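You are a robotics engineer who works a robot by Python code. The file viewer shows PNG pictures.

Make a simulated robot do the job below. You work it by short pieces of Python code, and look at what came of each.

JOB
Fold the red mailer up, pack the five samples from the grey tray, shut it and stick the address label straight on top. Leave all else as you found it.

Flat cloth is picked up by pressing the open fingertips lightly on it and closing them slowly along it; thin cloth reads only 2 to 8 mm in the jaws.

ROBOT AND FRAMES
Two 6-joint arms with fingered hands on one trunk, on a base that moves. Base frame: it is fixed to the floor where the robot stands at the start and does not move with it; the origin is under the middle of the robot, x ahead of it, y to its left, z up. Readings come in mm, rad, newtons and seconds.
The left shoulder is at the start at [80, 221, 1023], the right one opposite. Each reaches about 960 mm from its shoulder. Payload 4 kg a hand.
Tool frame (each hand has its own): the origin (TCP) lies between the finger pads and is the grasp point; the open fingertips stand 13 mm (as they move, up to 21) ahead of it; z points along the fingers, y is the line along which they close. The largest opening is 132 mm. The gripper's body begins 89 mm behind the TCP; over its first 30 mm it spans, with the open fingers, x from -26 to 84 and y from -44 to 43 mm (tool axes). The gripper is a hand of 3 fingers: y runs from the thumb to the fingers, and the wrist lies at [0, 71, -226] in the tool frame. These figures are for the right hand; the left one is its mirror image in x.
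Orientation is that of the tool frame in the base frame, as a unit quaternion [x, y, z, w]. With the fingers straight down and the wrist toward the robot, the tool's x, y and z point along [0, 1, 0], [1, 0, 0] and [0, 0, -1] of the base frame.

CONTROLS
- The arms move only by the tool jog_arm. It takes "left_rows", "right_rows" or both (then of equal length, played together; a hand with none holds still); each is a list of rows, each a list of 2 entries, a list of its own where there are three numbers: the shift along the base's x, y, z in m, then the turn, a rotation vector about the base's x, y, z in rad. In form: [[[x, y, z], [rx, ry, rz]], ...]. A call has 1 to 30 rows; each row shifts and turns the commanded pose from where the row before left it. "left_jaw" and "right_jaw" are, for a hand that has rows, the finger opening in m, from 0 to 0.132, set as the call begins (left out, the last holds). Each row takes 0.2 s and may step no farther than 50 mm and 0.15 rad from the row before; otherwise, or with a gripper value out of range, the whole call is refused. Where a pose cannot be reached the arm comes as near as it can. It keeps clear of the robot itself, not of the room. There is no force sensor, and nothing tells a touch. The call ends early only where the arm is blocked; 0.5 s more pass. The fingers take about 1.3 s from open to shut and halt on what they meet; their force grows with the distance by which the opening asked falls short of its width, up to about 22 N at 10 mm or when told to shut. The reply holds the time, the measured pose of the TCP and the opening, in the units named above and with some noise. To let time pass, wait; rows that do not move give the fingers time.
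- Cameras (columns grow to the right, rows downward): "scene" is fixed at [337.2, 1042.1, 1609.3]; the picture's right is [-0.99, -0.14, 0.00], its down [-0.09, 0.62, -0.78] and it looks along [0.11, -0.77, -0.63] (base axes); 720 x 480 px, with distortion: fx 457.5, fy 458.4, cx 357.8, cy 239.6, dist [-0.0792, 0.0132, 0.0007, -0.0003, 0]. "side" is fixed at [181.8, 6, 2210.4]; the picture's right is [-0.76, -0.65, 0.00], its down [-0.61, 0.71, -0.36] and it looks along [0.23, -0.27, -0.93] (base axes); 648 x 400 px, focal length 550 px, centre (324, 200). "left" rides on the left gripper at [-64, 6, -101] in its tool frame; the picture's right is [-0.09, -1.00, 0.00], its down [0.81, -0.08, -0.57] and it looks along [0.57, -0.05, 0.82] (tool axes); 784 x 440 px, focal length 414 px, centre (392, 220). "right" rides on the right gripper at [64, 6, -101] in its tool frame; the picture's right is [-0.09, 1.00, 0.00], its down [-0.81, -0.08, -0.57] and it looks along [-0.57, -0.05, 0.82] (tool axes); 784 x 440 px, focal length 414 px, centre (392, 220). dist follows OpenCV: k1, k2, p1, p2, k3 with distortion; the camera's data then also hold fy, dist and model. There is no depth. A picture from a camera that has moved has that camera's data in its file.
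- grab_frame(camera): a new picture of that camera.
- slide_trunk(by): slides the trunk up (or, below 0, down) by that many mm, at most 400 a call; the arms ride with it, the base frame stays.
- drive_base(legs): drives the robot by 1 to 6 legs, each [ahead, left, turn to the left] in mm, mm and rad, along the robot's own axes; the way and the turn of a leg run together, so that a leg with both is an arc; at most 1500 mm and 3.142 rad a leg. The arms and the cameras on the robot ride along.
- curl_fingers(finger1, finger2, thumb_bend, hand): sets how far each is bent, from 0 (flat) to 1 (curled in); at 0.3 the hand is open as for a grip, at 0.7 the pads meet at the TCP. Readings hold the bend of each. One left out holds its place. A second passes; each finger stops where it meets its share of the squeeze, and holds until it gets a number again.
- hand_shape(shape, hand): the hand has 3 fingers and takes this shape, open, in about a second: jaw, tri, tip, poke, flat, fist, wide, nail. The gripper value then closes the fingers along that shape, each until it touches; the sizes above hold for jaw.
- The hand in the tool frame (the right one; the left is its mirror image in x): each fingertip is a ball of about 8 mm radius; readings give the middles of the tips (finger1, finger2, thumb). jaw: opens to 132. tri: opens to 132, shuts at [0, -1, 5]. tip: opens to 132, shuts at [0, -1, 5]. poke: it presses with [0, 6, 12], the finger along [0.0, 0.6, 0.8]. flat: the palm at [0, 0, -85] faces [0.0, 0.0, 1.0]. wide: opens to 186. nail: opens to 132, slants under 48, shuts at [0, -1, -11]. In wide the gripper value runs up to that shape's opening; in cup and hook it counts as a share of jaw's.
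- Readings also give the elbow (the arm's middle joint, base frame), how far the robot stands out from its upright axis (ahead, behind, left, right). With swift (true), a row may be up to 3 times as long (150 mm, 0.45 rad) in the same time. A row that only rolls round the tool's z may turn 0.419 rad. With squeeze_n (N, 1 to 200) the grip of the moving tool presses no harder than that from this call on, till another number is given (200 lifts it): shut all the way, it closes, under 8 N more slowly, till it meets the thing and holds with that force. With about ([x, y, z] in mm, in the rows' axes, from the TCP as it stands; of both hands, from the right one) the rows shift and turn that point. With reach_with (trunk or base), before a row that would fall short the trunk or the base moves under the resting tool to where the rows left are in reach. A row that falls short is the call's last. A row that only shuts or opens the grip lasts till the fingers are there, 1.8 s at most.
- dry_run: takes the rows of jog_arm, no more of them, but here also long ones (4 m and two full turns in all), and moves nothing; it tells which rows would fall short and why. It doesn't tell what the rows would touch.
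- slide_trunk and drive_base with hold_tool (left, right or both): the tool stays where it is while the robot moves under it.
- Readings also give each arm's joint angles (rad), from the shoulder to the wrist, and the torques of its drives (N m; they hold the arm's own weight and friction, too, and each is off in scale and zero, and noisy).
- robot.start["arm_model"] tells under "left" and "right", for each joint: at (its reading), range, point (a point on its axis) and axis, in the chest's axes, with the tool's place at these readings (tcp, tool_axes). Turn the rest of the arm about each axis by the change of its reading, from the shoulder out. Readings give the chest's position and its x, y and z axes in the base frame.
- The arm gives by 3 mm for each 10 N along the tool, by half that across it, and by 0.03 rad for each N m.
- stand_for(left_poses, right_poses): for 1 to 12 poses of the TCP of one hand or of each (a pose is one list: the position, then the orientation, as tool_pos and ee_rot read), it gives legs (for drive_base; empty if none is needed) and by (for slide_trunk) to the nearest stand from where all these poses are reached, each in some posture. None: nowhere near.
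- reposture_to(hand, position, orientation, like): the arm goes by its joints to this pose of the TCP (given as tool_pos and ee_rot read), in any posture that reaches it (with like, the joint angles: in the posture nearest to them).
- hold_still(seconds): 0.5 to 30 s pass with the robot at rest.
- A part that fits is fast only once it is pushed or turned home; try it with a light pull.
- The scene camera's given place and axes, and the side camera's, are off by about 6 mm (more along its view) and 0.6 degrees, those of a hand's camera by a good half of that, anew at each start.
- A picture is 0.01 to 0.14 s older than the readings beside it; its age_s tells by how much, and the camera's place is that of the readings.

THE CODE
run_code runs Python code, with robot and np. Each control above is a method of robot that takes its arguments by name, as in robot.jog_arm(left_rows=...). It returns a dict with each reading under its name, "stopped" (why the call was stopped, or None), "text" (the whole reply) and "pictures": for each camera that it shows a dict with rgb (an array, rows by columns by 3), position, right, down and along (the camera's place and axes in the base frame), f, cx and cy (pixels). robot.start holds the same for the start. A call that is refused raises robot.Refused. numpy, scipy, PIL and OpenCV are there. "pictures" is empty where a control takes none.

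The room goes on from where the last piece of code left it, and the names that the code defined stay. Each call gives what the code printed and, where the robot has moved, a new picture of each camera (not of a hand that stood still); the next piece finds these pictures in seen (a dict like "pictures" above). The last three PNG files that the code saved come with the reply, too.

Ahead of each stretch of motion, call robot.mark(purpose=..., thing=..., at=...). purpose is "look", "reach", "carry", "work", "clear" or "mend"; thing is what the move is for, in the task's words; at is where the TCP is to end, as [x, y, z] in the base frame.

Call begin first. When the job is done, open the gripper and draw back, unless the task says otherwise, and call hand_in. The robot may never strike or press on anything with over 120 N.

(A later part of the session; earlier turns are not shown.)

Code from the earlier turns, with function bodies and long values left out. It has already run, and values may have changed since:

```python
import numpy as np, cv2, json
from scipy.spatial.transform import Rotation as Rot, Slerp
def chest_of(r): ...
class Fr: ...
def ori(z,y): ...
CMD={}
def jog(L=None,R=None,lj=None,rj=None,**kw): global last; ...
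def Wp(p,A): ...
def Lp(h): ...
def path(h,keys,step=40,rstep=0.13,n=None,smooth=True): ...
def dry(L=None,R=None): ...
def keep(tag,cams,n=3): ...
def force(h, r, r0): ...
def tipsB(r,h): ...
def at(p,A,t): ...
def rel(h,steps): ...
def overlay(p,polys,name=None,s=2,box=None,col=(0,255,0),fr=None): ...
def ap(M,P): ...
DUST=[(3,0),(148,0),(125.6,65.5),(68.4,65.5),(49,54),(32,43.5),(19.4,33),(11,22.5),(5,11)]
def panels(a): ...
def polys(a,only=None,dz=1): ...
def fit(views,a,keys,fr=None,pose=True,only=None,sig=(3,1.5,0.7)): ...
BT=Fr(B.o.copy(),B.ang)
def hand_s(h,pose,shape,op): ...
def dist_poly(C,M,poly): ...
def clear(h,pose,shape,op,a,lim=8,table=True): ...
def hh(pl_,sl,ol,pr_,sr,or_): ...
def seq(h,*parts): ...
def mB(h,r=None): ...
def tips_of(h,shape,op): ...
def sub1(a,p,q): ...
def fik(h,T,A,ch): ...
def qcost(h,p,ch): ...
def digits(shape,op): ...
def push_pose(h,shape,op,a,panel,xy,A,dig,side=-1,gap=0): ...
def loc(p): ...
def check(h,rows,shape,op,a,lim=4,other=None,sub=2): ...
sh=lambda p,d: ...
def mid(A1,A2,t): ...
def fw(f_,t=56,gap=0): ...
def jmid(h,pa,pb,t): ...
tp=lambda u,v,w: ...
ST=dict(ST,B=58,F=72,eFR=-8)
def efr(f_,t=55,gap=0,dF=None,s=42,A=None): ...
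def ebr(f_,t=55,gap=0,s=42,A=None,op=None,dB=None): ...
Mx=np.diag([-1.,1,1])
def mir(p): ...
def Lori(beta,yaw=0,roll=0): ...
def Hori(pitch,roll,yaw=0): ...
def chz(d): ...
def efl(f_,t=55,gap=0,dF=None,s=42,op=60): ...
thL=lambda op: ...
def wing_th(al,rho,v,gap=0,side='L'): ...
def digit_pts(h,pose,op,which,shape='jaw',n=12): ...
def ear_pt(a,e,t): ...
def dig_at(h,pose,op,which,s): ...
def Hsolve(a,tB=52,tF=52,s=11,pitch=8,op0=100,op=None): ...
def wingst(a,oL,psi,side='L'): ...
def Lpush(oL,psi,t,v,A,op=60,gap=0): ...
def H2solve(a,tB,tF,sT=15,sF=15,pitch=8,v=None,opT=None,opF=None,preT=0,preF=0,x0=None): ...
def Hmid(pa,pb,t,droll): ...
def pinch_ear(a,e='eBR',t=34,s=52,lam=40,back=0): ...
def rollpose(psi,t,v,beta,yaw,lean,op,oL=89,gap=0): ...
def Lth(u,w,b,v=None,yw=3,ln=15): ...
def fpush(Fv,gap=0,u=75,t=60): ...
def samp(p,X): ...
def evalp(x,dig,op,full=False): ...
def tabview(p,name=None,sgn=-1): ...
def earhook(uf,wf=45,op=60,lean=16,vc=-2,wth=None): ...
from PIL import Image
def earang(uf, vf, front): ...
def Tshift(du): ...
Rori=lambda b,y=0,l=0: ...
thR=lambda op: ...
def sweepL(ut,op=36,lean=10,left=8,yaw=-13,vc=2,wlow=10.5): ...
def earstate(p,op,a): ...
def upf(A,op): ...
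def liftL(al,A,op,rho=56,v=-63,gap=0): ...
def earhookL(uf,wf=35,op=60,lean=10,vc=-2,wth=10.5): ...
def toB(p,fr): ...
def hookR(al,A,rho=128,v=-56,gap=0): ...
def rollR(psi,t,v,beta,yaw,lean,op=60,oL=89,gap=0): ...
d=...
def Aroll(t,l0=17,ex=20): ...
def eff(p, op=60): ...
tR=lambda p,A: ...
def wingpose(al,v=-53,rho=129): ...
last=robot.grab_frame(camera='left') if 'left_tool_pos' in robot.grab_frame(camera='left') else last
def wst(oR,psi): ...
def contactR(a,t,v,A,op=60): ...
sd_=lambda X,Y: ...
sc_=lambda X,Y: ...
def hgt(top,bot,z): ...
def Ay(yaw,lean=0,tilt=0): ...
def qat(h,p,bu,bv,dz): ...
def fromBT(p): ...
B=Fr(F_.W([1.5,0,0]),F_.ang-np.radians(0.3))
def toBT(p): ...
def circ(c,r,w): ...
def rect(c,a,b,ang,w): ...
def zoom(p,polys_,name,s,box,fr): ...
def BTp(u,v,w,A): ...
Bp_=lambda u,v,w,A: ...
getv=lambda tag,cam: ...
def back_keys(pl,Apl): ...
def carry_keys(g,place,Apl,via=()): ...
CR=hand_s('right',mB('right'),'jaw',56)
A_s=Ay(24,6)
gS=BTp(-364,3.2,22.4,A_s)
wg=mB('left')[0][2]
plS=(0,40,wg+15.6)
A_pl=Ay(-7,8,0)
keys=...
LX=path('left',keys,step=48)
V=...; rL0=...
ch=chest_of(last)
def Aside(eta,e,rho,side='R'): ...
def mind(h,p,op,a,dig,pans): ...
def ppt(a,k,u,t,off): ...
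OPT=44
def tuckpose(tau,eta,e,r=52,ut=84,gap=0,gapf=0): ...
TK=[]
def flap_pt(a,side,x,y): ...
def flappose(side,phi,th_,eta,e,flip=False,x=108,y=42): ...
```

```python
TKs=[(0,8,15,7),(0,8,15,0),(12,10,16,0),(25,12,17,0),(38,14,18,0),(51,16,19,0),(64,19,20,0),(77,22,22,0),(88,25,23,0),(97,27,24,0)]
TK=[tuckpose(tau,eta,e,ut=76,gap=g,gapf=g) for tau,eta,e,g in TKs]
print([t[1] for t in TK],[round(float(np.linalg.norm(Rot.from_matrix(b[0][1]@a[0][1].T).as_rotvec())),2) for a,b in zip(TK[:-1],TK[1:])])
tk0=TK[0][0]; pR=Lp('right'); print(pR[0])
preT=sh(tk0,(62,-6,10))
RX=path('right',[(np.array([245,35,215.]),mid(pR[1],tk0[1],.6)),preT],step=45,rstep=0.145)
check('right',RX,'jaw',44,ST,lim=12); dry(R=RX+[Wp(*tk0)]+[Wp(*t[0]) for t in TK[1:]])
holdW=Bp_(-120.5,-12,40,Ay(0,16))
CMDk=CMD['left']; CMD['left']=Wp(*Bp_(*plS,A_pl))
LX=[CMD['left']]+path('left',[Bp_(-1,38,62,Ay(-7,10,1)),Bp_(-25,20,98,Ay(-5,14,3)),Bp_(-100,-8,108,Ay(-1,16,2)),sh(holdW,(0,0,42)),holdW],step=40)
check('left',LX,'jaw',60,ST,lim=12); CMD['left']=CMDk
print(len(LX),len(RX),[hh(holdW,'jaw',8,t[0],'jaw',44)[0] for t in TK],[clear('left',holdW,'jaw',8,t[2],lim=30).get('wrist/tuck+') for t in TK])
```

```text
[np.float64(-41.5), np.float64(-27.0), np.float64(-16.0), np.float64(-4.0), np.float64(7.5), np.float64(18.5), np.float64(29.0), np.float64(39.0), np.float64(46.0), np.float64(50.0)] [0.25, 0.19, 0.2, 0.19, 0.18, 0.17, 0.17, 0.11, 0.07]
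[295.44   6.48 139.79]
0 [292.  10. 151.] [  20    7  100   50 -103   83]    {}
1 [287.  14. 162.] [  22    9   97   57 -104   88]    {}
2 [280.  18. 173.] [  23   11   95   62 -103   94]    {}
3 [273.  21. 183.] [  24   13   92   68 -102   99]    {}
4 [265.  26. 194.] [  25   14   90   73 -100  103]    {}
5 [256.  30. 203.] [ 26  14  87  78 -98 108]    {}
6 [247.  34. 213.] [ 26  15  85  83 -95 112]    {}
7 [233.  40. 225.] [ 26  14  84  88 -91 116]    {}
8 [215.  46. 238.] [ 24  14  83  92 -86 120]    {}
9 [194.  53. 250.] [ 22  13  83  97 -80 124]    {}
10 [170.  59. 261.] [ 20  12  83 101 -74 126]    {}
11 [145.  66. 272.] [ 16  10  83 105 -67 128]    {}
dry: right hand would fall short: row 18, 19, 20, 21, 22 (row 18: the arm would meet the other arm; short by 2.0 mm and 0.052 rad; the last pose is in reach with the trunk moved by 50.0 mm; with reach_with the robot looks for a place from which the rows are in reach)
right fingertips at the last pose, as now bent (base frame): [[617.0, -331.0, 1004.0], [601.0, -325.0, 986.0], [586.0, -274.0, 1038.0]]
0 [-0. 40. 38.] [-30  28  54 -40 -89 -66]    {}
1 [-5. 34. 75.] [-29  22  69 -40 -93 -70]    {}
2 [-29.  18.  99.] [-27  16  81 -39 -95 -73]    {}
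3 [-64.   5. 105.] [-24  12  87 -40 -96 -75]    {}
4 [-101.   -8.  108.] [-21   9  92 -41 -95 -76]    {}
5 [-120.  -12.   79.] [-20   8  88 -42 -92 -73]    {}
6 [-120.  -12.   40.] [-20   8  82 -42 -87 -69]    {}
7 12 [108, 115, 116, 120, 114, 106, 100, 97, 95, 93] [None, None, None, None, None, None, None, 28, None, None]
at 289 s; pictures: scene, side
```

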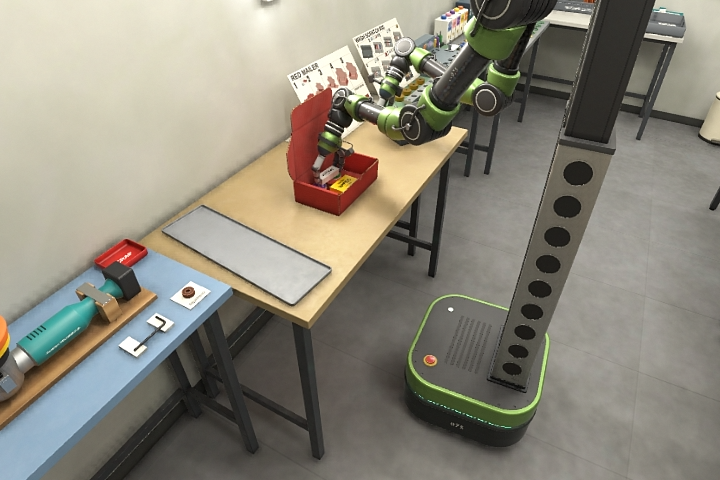

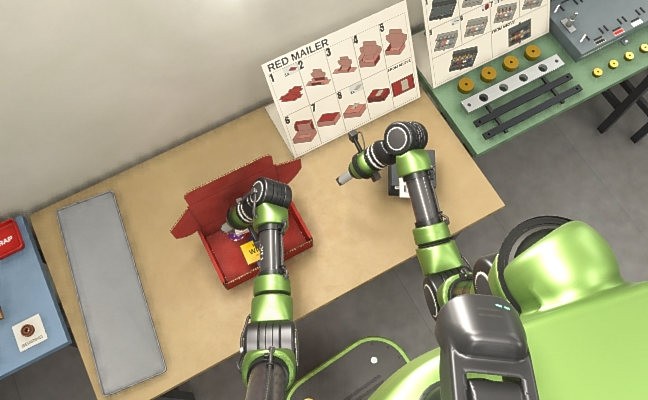

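```python
jog(L=[Wp(*Bp_(0,40,plS[2]+6,A_pl)),Wp(*Bp_(*plS,A_pl))]); print(force('left',last,rL0))
robot.mark(purpose='reach',thing='tuck flap of the red mailer (left hand steadies the box)',at=RX[-1][0].round().tolist())
jog(L=LX[:3],R=RX[:3],lj=92,rj=44)
V1_=keep('S4',['left'],1)
jog(L=LX[3:],R=RX[3:7],lj=36); rL0=last
jog(R=RX[7:],lj=0)
print(tipsB(last,'left'),force('left',last,rL0))
V=keep('K0',['side','scene','right','left'],3)
F_,a_=fit([V['side'],V['scene']],ST,['lid','dL'],only=['lid','tuck','dR','dL'])
overlay(V['side'],polys(a_),'o1.png',4,(160,130,390,330),fr=F_);
overlay(V['right'],polys(ST),'o2.png',2); Image.fromarray(V1_['left']['rgb']).save('c1.png')
```

```text
left n 2 at [ 0.3 39.9 41.2] err [ 0.3 -0.1  3.3] rot err [0.009, -0.002, 0.002] w 77.9
["left joints allow a turn about the tool's z of: [1.571, -4.363]"]
[ 0.9  0.1 -4.4]
left n 3 at [-29.4  17.5  99.5] err [-0.5 -1.   0.3] rot err [-0.002, 0.002, -0.003] w 90.4
right n 3 at [281.3  18.5 171.9] err [ 0.8  0.9 -1. ] rot err [-0.003, -0.0, -0.003] w 44.5
["left joints allow a turn about the tool's z of: [1.571, -0.698]", "right joints allow a turn about the tool's z of: [1.396, -0.349]"]
left n 4 at [-122.2  -14.    41.5] err [-1.7 -2.   1.5] rot err [0.004, 0.003, 0.001] w 34.7
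right n 4 at [248.2  34.4 213.3] err [1.4 0.3 0.1] rot err [-0.006, -0.002, 0.001] w 44.5
["left joints allow a turn about the tool's z of: [1.571, -4.538]", "right joints allow a turn about the tool's z of: [1.047, -0.524]"]
left n 5 at [-122.1  -14.    41.6] err [-1.6 -2.   1.6] rot err [0.005, 0.001, 0.0] w 5.5
right n 5 at [145.1  67.9 273.2] err [0.3 1.5 0.9] rot err [-0.002, -0.001, 0.001] w 44.5
["left joints allow a turn about the tool's z of: [1.571, -4.538]", "right joints allow a turn about the tool's z of: [0.524, -1.222]"]
[[-112.1  -23.7   33.6]
 [-112.    -1.6   40.5]
 [-133.2  -12.5   38.3]] [-0.9  0.1  1.2]
fit [-1.  -0.3] yaw 0.59 {'lid': np.float64(1.3), 'dL': np.float64(21.6)} -158.4
at 296 s; pictures: scene, right, left, side, o1.png, o2.png, c1.png
```

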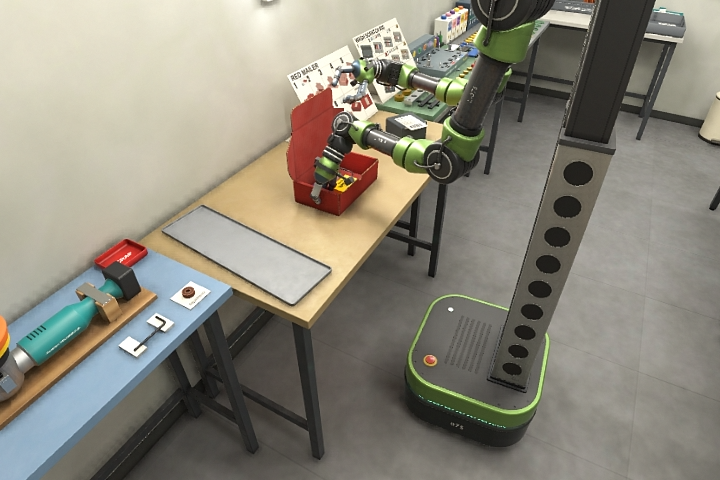

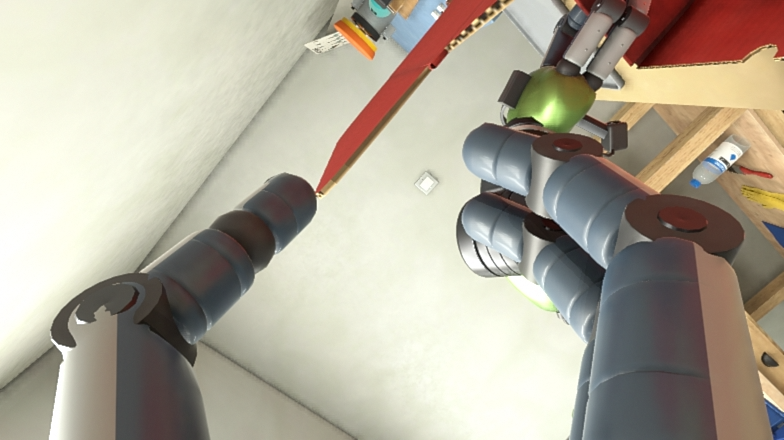

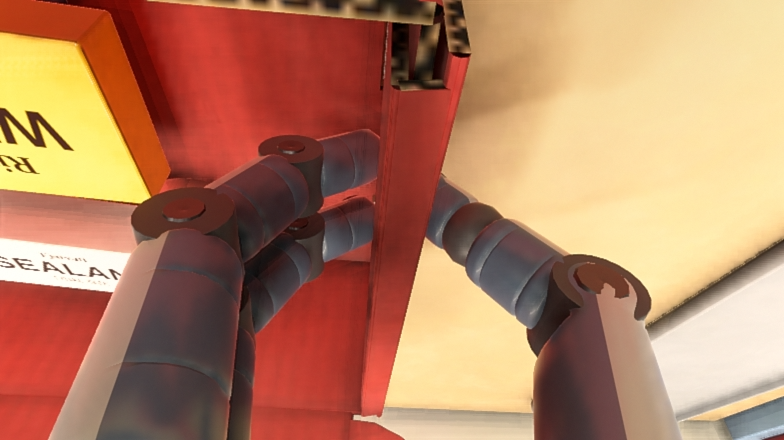

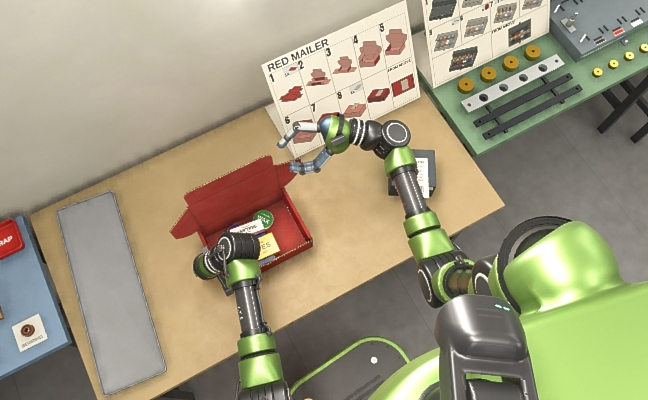

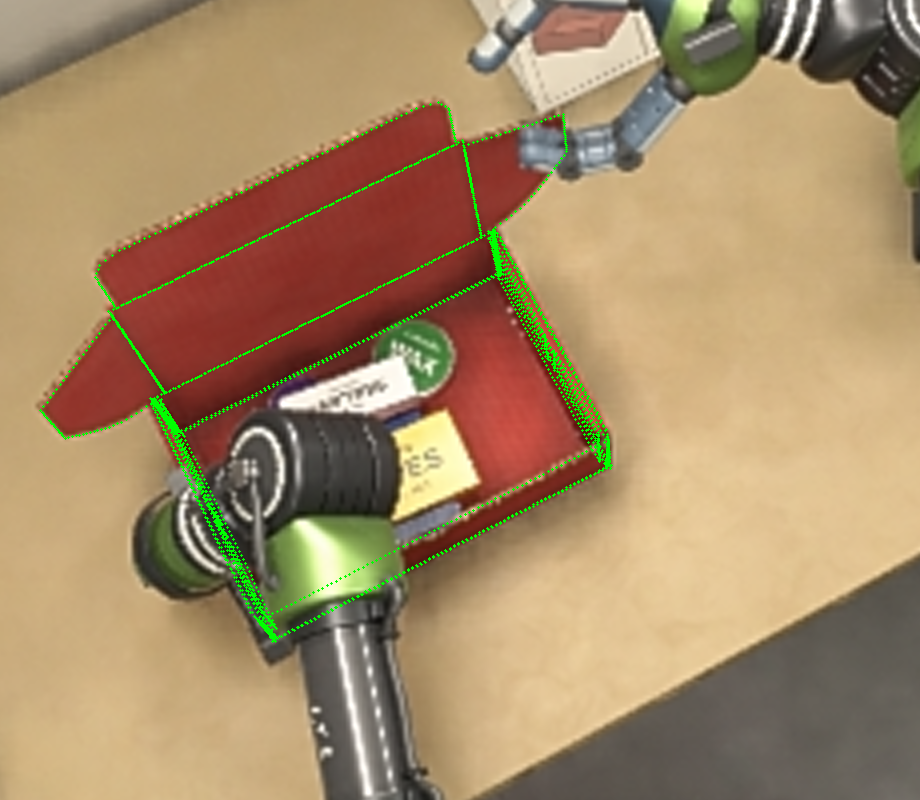

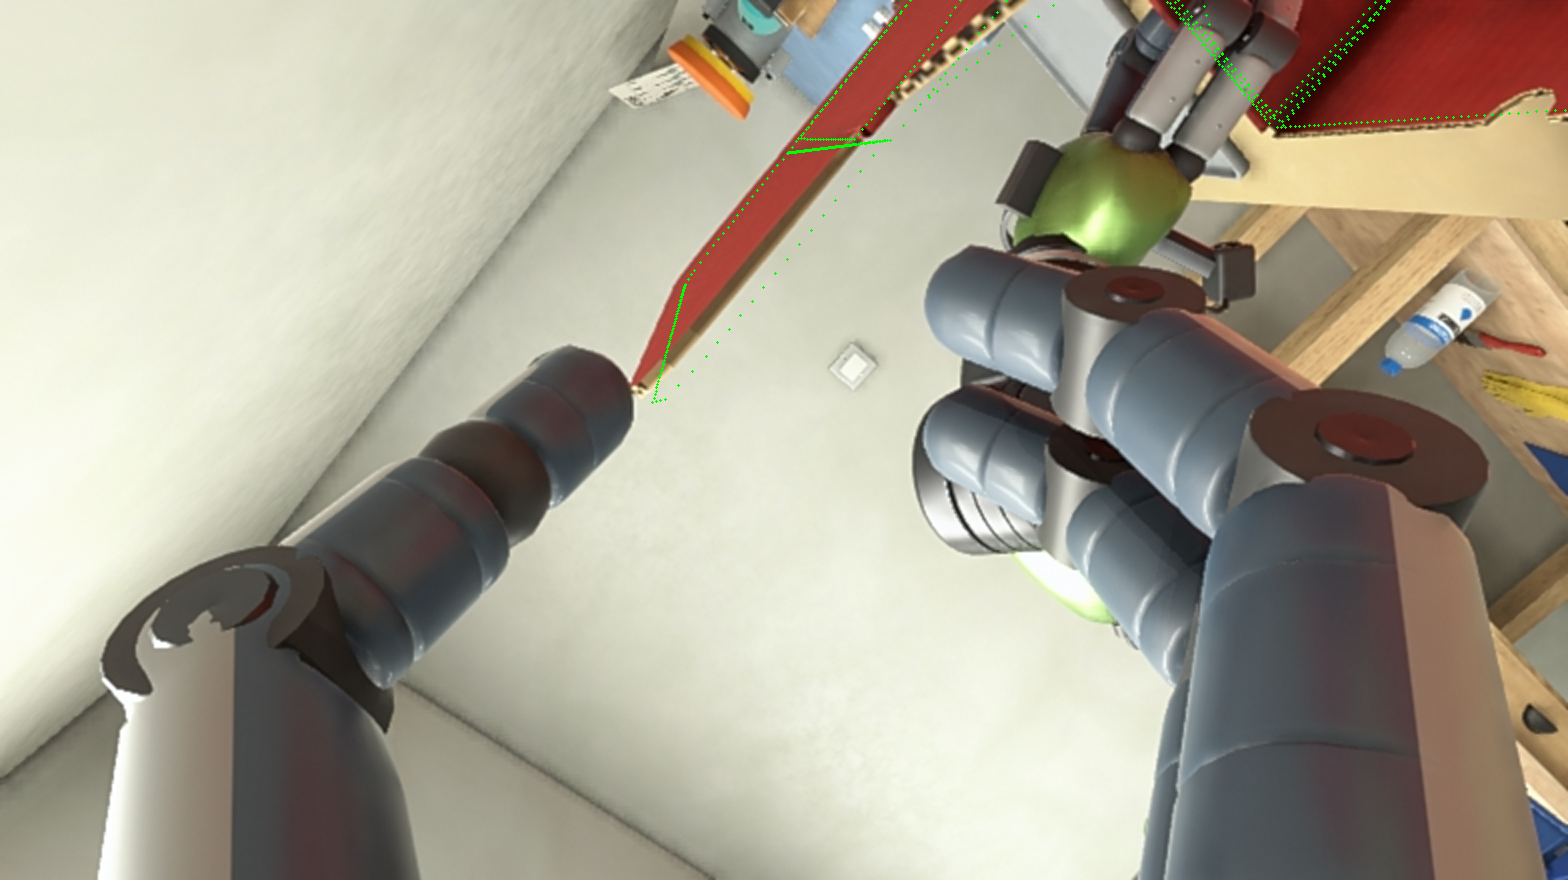

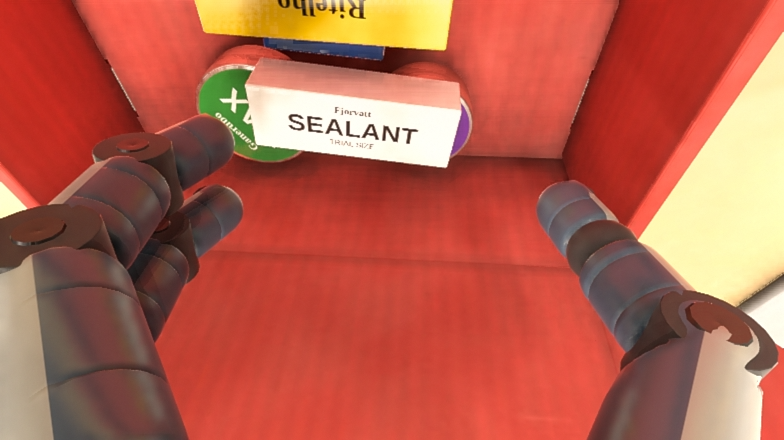

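```python
B=Fr(F_.W([0.5,0.5,0]),F_.ang)
robot.mark(purpose='work',thing='tuck flap of the red mailer',at=Wp(*TK[-1][0])[0].round().tolist())
RX=seq('right',lambda:path('right',[sh(tk0,(30,-2,3)),tk0],step=32),lambda:path('right',[t[0] for t in TK[1:5]],step=20,rstep=0.145))
print(len(RX)); rR0=last
if dry(R=RX):
    jog(L=rel('left',[(0,0,-2.5)]),R=RX)
    print(force('left',last,rL0),tipsB(last,'right'))
    V=keep('K1',['side','scene','right'],3)
    a=dict(ST,tuck=38)
    overlay(V['side'],polys(a),'o1.png',4,(160,130,390,330));
    overlay(V['right'],polys(a),'o2.png',2); overlay(V['scene'],polys(a),'o3.png',6,(270,60,420,220));
```

```text
9
dry: every row is in reach
left n 9 at [-121.6  -12.6   40.1] err [-1.4 -1.6  2.6] rot err [0.005, 0.001, 0.0] w 5.8
right n 9 at [ 89.4  53.6 252. ] err [-0.4 -0.1  1.7] rot err [-0.012, 0.006, -0.005] w 45.6
["left joints allow a turn about the tool's z of: [1.571, -4.538]", "right joints allow a turn about the tool's z of: [1.396, -0.873]"]
[-2.4 -0.5 -2.2] [[ 96.8  67.9 223.3]
 [ 91.9  44.2 220.9]
 [ 75.4  53.8 281.2]]
at 298 s; pictures: scene, right, side, o1.png, o2.png, o3.png
```

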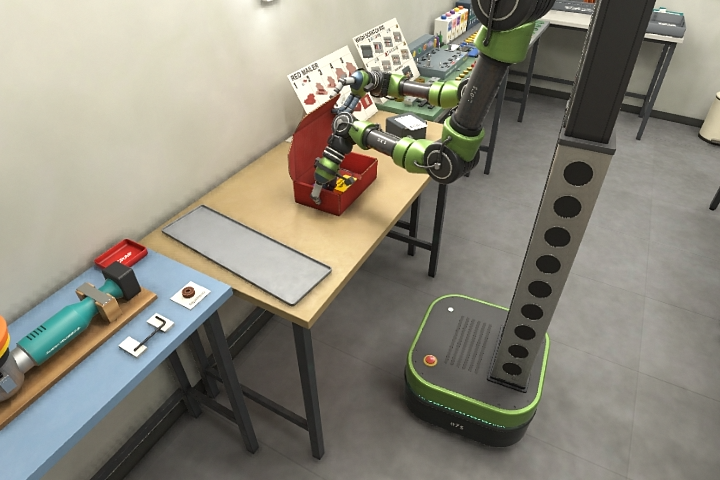

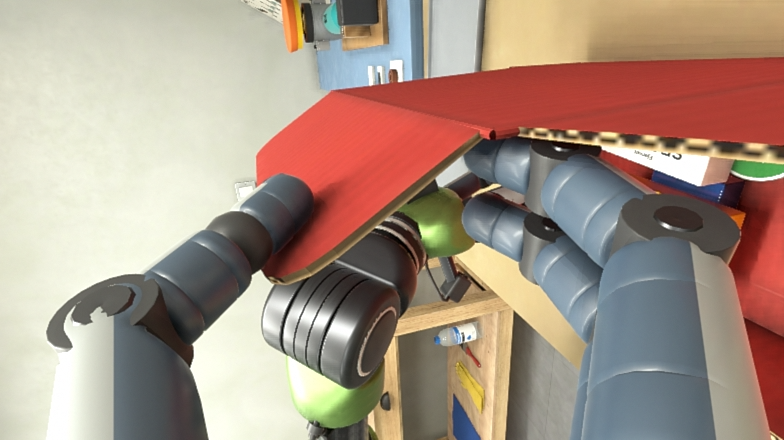

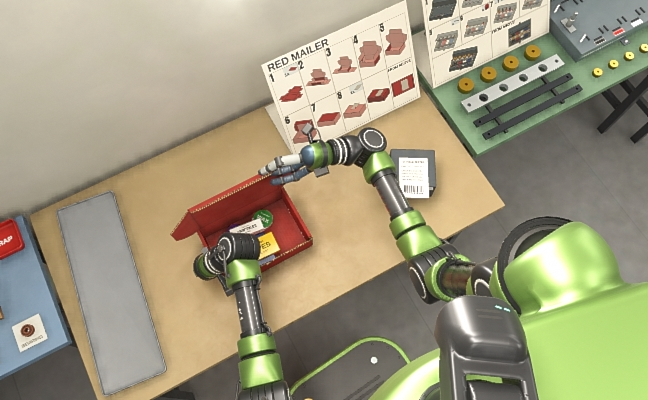

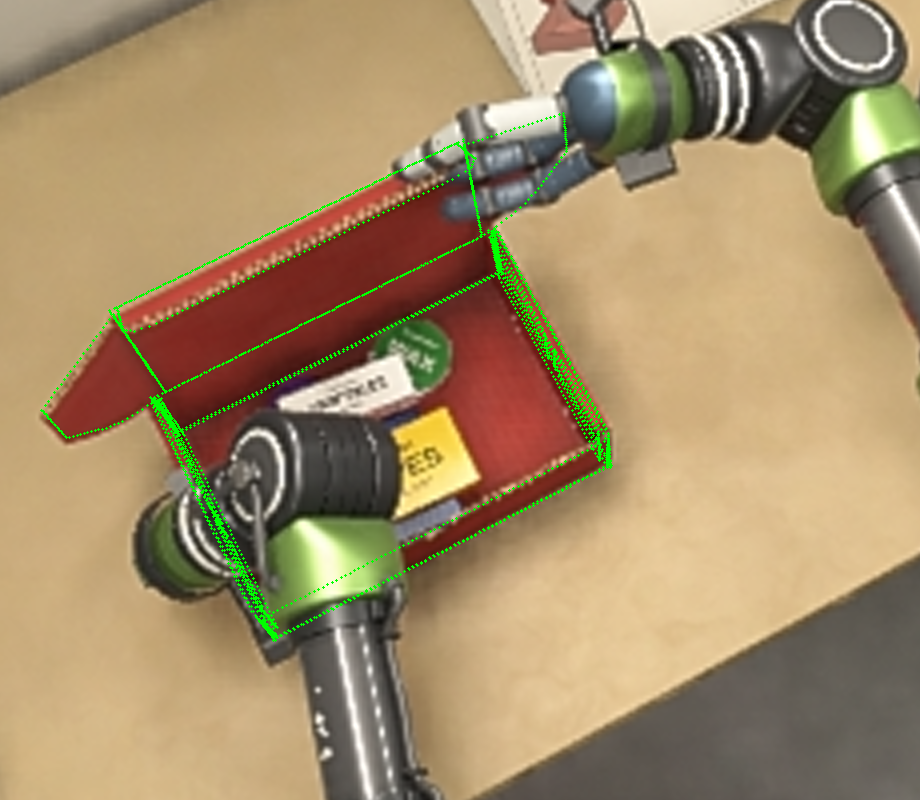

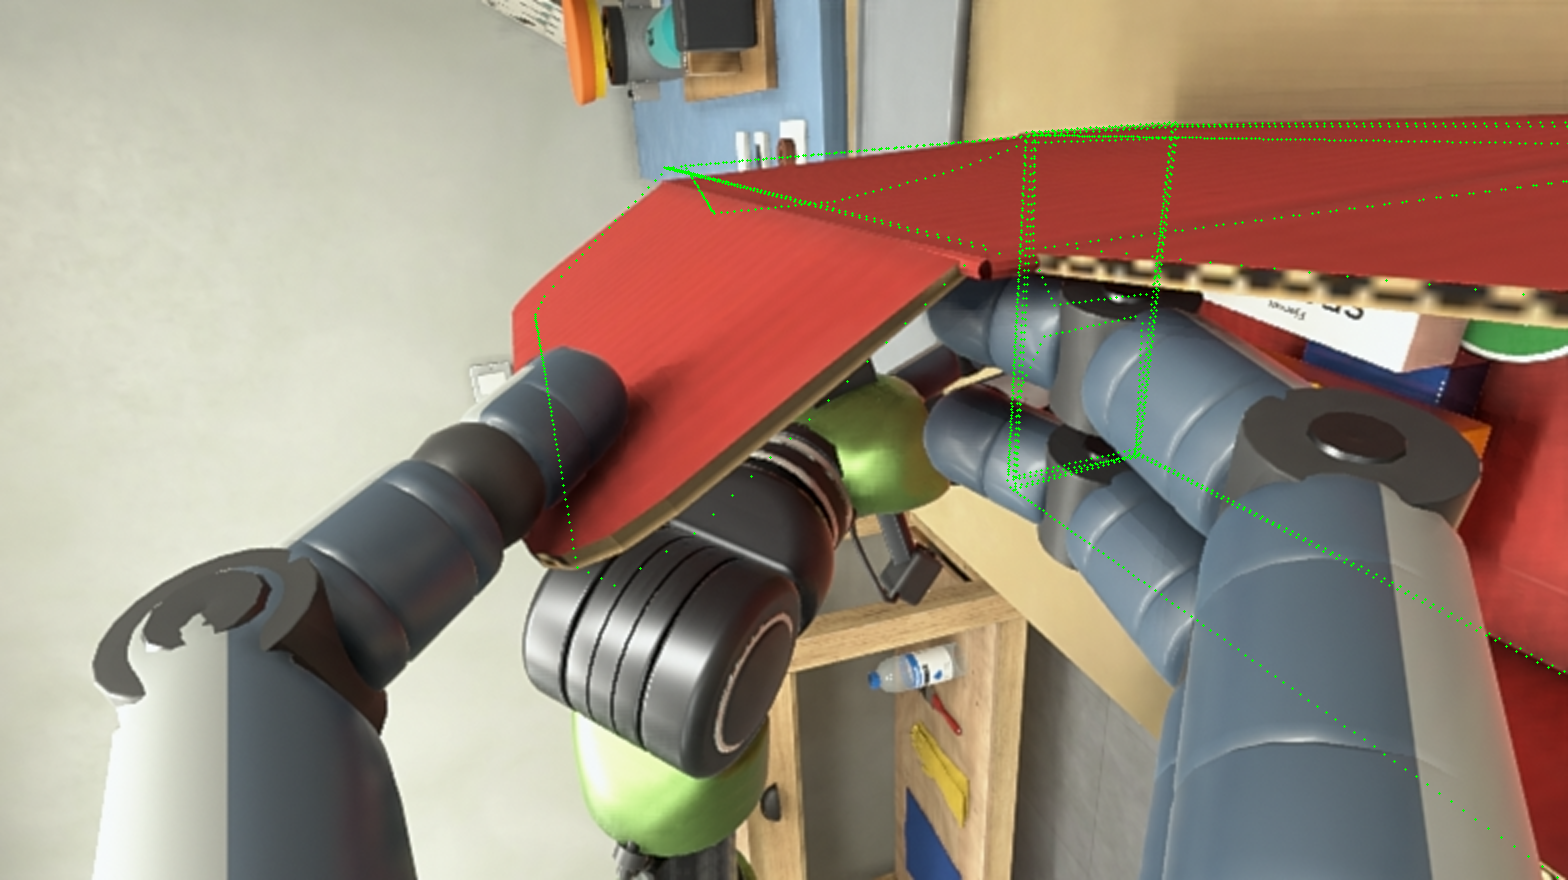

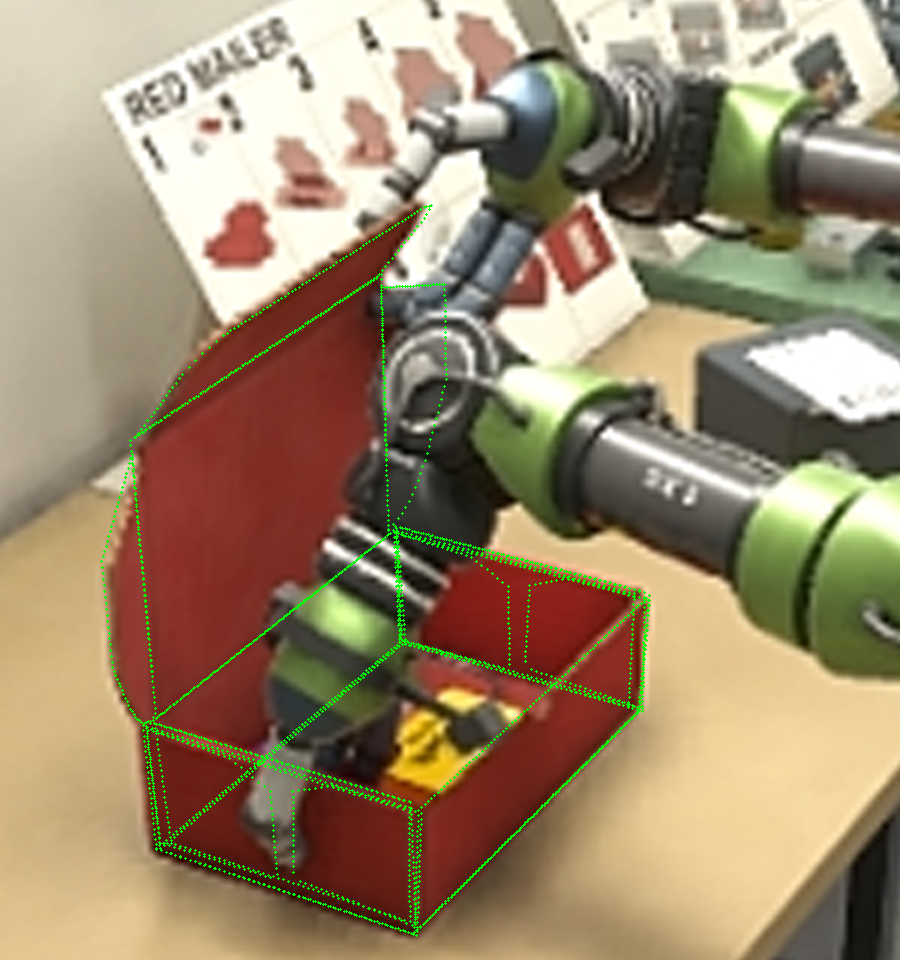

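```python
import inspect
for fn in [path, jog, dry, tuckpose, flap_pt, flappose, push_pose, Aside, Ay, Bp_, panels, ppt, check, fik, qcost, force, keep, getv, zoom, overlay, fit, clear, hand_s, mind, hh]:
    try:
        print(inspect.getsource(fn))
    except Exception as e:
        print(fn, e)
print(ST)
print(B)
```

```text
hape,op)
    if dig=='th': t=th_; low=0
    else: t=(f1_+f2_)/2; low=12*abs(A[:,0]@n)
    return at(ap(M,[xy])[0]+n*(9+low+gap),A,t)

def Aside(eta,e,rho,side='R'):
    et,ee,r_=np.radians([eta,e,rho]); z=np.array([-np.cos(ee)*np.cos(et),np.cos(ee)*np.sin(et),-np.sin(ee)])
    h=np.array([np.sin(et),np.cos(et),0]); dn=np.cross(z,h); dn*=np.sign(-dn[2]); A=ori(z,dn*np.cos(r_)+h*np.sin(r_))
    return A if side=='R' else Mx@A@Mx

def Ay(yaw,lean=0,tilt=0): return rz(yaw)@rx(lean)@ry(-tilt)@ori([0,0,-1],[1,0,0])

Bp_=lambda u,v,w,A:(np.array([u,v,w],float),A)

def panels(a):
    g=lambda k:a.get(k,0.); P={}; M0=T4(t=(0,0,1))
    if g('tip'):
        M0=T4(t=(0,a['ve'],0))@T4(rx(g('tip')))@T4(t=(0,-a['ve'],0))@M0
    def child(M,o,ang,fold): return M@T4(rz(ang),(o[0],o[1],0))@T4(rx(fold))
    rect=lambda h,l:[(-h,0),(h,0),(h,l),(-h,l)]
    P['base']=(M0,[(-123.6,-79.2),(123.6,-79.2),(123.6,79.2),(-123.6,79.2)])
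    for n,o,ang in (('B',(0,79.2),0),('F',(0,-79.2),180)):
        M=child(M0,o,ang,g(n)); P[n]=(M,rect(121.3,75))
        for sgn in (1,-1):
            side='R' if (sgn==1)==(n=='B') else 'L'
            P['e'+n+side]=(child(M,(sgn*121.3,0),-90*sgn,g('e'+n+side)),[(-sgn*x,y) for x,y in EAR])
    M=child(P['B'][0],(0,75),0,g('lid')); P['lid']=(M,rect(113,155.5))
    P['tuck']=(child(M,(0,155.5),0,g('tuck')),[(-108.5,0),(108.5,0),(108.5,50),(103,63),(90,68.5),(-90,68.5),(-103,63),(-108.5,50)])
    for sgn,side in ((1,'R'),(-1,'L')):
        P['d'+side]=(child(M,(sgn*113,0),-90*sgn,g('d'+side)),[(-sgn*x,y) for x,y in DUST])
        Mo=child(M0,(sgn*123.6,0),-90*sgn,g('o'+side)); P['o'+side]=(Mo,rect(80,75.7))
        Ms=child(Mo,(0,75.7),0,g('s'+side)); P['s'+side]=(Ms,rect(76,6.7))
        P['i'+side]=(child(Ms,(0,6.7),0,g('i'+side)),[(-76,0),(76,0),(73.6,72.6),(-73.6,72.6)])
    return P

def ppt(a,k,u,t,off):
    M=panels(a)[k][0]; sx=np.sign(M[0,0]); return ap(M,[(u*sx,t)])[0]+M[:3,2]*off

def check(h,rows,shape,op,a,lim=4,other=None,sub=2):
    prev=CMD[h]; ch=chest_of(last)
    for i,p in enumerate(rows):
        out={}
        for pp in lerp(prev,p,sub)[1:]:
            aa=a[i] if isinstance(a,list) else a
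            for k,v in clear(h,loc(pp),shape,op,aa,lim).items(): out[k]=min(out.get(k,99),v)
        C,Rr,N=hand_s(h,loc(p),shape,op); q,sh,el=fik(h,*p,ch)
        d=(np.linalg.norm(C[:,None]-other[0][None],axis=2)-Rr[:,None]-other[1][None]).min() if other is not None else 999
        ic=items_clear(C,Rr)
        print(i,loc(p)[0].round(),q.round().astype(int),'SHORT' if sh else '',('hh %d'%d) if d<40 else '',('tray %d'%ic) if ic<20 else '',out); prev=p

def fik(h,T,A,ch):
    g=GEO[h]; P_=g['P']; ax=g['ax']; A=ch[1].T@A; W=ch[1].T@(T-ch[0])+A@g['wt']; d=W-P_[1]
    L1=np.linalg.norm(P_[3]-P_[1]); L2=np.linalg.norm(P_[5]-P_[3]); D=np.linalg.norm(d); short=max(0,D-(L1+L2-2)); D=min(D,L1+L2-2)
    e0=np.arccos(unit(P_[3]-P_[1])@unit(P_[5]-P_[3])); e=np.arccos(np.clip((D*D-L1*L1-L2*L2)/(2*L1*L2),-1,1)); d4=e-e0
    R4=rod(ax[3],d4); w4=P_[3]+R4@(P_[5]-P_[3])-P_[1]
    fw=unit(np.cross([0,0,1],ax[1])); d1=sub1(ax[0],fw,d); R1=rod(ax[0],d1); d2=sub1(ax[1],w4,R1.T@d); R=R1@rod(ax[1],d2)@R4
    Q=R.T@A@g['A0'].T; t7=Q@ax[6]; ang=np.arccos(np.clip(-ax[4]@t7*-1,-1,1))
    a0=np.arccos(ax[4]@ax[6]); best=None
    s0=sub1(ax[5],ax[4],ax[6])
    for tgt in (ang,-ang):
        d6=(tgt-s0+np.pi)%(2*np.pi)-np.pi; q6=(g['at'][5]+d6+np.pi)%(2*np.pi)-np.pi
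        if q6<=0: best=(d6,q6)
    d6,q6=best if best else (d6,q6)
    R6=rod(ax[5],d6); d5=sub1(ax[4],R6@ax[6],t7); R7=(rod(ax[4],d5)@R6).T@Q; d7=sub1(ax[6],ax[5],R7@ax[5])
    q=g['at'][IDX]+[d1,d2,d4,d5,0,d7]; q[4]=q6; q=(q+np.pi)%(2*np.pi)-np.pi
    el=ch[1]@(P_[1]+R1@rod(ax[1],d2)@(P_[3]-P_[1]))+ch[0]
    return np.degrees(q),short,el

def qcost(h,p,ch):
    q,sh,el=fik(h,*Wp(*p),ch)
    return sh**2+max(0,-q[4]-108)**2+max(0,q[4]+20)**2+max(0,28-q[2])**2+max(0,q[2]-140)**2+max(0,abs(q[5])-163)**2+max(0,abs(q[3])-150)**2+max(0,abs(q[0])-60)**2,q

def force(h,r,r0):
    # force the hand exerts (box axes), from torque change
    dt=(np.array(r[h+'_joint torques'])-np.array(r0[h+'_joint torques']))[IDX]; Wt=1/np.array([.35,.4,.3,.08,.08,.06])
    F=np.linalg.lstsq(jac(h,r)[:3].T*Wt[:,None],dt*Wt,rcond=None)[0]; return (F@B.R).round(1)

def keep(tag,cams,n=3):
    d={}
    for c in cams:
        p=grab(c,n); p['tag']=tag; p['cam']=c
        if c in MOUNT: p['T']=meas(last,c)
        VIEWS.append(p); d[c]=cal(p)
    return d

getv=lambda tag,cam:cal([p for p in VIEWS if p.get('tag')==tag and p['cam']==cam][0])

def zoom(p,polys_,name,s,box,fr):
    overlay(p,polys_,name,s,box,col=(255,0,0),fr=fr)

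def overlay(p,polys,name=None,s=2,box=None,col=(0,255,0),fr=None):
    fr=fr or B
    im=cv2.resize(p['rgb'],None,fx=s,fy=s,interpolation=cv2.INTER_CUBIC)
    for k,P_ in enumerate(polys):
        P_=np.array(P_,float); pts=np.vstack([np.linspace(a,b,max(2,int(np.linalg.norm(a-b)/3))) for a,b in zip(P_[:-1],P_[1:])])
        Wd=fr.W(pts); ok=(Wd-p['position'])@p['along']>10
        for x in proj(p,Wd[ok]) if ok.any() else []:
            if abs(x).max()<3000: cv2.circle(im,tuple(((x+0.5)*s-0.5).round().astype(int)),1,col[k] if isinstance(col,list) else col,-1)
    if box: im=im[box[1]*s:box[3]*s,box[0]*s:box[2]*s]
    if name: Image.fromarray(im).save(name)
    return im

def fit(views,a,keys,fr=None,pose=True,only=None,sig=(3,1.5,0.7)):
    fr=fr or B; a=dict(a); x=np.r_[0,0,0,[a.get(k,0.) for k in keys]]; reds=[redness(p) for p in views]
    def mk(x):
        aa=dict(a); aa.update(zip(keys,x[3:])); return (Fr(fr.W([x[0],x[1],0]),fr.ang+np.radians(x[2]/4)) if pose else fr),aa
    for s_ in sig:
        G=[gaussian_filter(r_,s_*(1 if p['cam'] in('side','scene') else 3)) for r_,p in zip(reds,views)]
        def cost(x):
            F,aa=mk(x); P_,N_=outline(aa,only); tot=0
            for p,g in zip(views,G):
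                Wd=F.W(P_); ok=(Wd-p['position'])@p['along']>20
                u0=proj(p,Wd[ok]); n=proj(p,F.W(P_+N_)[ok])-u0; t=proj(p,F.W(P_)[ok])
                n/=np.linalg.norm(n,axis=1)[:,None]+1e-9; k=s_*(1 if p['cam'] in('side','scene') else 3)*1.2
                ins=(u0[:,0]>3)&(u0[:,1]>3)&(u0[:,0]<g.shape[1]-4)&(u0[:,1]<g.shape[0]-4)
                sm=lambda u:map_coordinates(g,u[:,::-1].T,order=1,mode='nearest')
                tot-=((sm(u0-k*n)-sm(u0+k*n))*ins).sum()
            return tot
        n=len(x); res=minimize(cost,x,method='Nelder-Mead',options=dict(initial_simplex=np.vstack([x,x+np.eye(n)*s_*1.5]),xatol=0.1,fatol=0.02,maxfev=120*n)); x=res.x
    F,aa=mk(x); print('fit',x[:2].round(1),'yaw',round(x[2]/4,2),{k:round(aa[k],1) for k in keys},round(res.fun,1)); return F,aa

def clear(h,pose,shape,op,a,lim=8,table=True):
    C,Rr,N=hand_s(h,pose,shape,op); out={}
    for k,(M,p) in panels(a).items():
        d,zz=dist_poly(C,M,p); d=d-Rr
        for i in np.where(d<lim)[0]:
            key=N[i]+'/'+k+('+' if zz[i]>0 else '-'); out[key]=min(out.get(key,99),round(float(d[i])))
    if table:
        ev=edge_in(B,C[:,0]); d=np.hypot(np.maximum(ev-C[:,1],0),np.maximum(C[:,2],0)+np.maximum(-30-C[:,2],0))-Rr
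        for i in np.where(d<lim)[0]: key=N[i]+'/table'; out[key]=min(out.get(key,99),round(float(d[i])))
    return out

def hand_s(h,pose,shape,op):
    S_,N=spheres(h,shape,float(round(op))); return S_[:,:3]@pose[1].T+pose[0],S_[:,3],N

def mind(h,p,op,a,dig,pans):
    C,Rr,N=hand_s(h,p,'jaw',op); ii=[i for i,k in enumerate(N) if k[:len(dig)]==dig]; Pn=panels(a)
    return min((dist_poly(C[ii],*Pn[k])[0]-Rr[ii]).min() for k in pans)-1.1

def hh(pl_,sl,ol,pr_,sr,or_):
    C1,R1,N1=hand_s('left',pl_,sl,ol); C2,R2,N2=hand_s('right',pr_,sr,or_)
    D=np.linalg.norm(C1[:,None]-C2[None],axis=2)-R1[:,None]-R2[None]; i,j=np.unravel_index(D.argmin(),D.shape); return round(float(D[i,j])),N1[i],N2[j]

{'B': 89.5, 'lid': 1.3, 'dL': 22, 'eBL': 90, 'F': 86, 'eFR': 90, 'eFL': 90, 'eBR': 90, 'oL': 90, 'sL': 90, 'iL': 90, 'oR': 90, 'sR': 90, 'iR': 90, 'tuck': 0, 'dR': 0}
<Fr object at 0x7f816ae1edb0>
at 298 s; pictures: none, as the robot has not moved
```

```python
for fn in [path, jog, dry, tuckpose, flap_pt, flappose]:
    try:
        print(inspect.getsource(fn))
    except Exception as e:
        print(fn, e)
print(DUST)
for t in TK: print(t[0][0].round(), {k:t[1][k] for k in ('lid','tuck')})
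d=keep('resume',['side','scene','left','right'],2)
Image.fromarray(cv2.resize(d['scene']['rgb'],None,fx=2,fy=2,interpolation=cv2.INTER_CUBIC)).save('a.png')
Image.fromarray(cv2.resize(d['side']['rgb'],None,fx=2,fy=2,interpolation=cv2.INTER_CUBIC)).save('b.png')
Image.fromarray(np.vstack([d['left']['rgb'],d['right']['rgb']])).save('c.png')
```

```text
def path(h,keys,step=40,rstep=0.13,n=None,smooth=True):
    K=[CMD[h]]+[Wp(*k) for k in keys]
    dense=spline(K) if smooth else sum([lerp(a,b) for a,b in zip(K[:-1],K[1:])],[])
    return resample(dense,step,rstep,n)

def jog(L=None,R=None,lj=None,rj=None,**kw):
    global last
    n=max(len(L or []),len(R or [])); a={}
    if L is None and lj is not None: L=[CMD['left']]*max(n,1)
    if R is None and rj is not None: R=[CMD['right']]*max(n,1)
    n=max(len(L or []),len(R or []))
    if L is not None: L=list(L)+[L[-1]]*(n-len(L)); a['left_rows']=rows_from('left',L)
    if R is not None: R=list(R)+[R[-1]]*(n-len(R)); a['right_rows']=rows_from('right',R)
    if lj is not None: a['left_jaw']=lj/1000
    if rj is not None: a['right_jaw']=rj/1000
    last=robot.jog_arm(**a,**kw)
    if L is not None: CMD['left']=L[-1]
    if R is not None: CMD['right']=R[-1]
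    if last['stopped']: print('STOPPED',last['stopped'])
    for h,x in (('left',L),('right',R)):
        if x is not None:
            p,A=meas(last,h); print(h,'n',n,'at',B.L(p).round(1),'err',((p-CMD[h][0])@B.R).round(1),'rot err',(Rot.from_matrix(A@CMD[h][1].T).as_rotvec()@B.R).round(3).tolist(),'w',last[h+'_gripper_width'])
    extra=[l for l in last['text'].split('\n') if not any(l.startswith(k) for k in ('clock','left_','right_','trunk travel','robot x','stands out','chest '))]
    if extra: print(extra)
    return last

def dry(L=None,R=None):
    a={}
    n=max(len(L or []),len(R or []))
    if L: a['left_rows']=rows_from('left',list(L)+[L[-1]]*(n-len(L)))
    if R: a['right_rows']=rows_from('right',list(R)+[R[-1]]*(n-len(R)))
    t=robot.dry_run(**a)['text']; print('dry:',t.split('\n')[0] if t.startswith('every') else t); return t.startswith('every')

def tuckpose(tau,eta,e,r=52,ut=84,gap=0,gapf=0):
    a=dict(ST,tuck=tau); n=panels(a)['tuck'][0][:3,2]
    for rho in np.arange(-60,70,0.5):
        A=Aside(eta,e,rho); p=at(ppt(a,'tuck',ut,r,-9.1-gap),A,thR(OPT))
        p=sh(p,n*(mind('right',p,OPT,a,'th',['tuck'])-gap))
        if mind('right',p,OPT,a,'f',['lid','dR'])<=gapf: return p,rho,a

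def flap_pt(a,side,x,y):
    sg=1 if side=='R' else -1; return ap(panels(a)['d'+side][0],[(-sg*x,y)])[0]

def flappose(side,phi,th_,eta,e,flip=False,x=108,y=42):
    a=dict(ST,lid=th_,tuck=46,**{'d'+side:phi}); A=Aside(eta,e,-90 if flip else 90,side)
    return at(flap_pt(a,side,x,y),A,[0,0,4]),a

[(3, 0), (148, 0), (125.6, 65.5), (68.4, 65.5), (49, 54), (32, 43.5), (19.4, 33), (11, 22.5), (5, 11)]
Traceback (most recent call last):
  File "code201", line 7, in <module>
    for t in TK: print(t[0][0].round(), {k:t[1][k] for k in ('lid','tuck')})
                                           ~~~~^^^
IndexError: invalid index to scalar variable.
at 298 s; pictures: none, as the robot has not moved
```

```python
for t in TK: print(t[0][0].round(), t[1], {k:t[2][k] for k in ('lid','tuck')})
d=keep('resume',['side','scene','left','right'],2)
Image.fromarray(cv2.resize(d['scene']['rgb'],None,fx=2,fy=2,interpolation=cv2.INTER_CUBIC)).save('a.png')
Image.fromarray(cv2.resize(d['side']['rgb'],None,fx=2,fy=2,interpolation=cv2.INTER_CUBIC)).save('b.png')
Image.fromarray(np.vstack([d['left']['rgb'],d['right']['rgb']])).save('c.png')
print(mB(last,'right') if callable(mB) else mB)
```

```text
[ 83.  72. 262.] -41.5 {'lid': 1.3, 'tuck': 0}
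[ 85.  72. 258.] -27.0 {'lid': 1.3, 'tuck': 0}
[ 86.  66. 257.] -16.0 {'lid': 1.3, 'tuck': 12}
[ 88.  59. 254.] -4.0 {'lid': 1.3, 'tuck': 25}
[ 90.  54. 250.] 7.5 {'lid': 1.3, 'tuck': 38}
[ 91.  49. 245.] 18.5 {'lid': 1.3, 'tuck': 51}
[ 93.  45. 239.] 29.0 {'lid': 1.3, 'tuck': 64}
[ 95.  42. 231.] 39.0 {'lid': 1.3, 'tuck': 77}
[ 96.  41. 224.] 46.0 {'lid': 1.3, 'tuck': 88}
[ 97.  41. 218.] 50.0 {'lid': 1.3, 'tuck': 97}
Traceback (most recent call last):
  File "code202", line 6, in <module>
    print(mB(last,'right') if callable(mB) else mB)
          ~~^^^^^^^^^^^^^^
  File "code37", line 8, in mB
    T,A=meas(r or last,h); return B.L(T),B.R.T@A
        ~~~~^^^^^^^^^^^^^
  File "code9", line 4, in meas
    def meas(r,h): return np.array(r[h+'_tool_pos'],float),Rot.from_quat(r[h+'_ee_rot']).as_matrix()
                                     ~^~~~~~~~~~~~
TypeError: unsupported operand type(s) for +: 'dict' and 'str'
at 298 s; pictures: a.png, b.png, c.png
```

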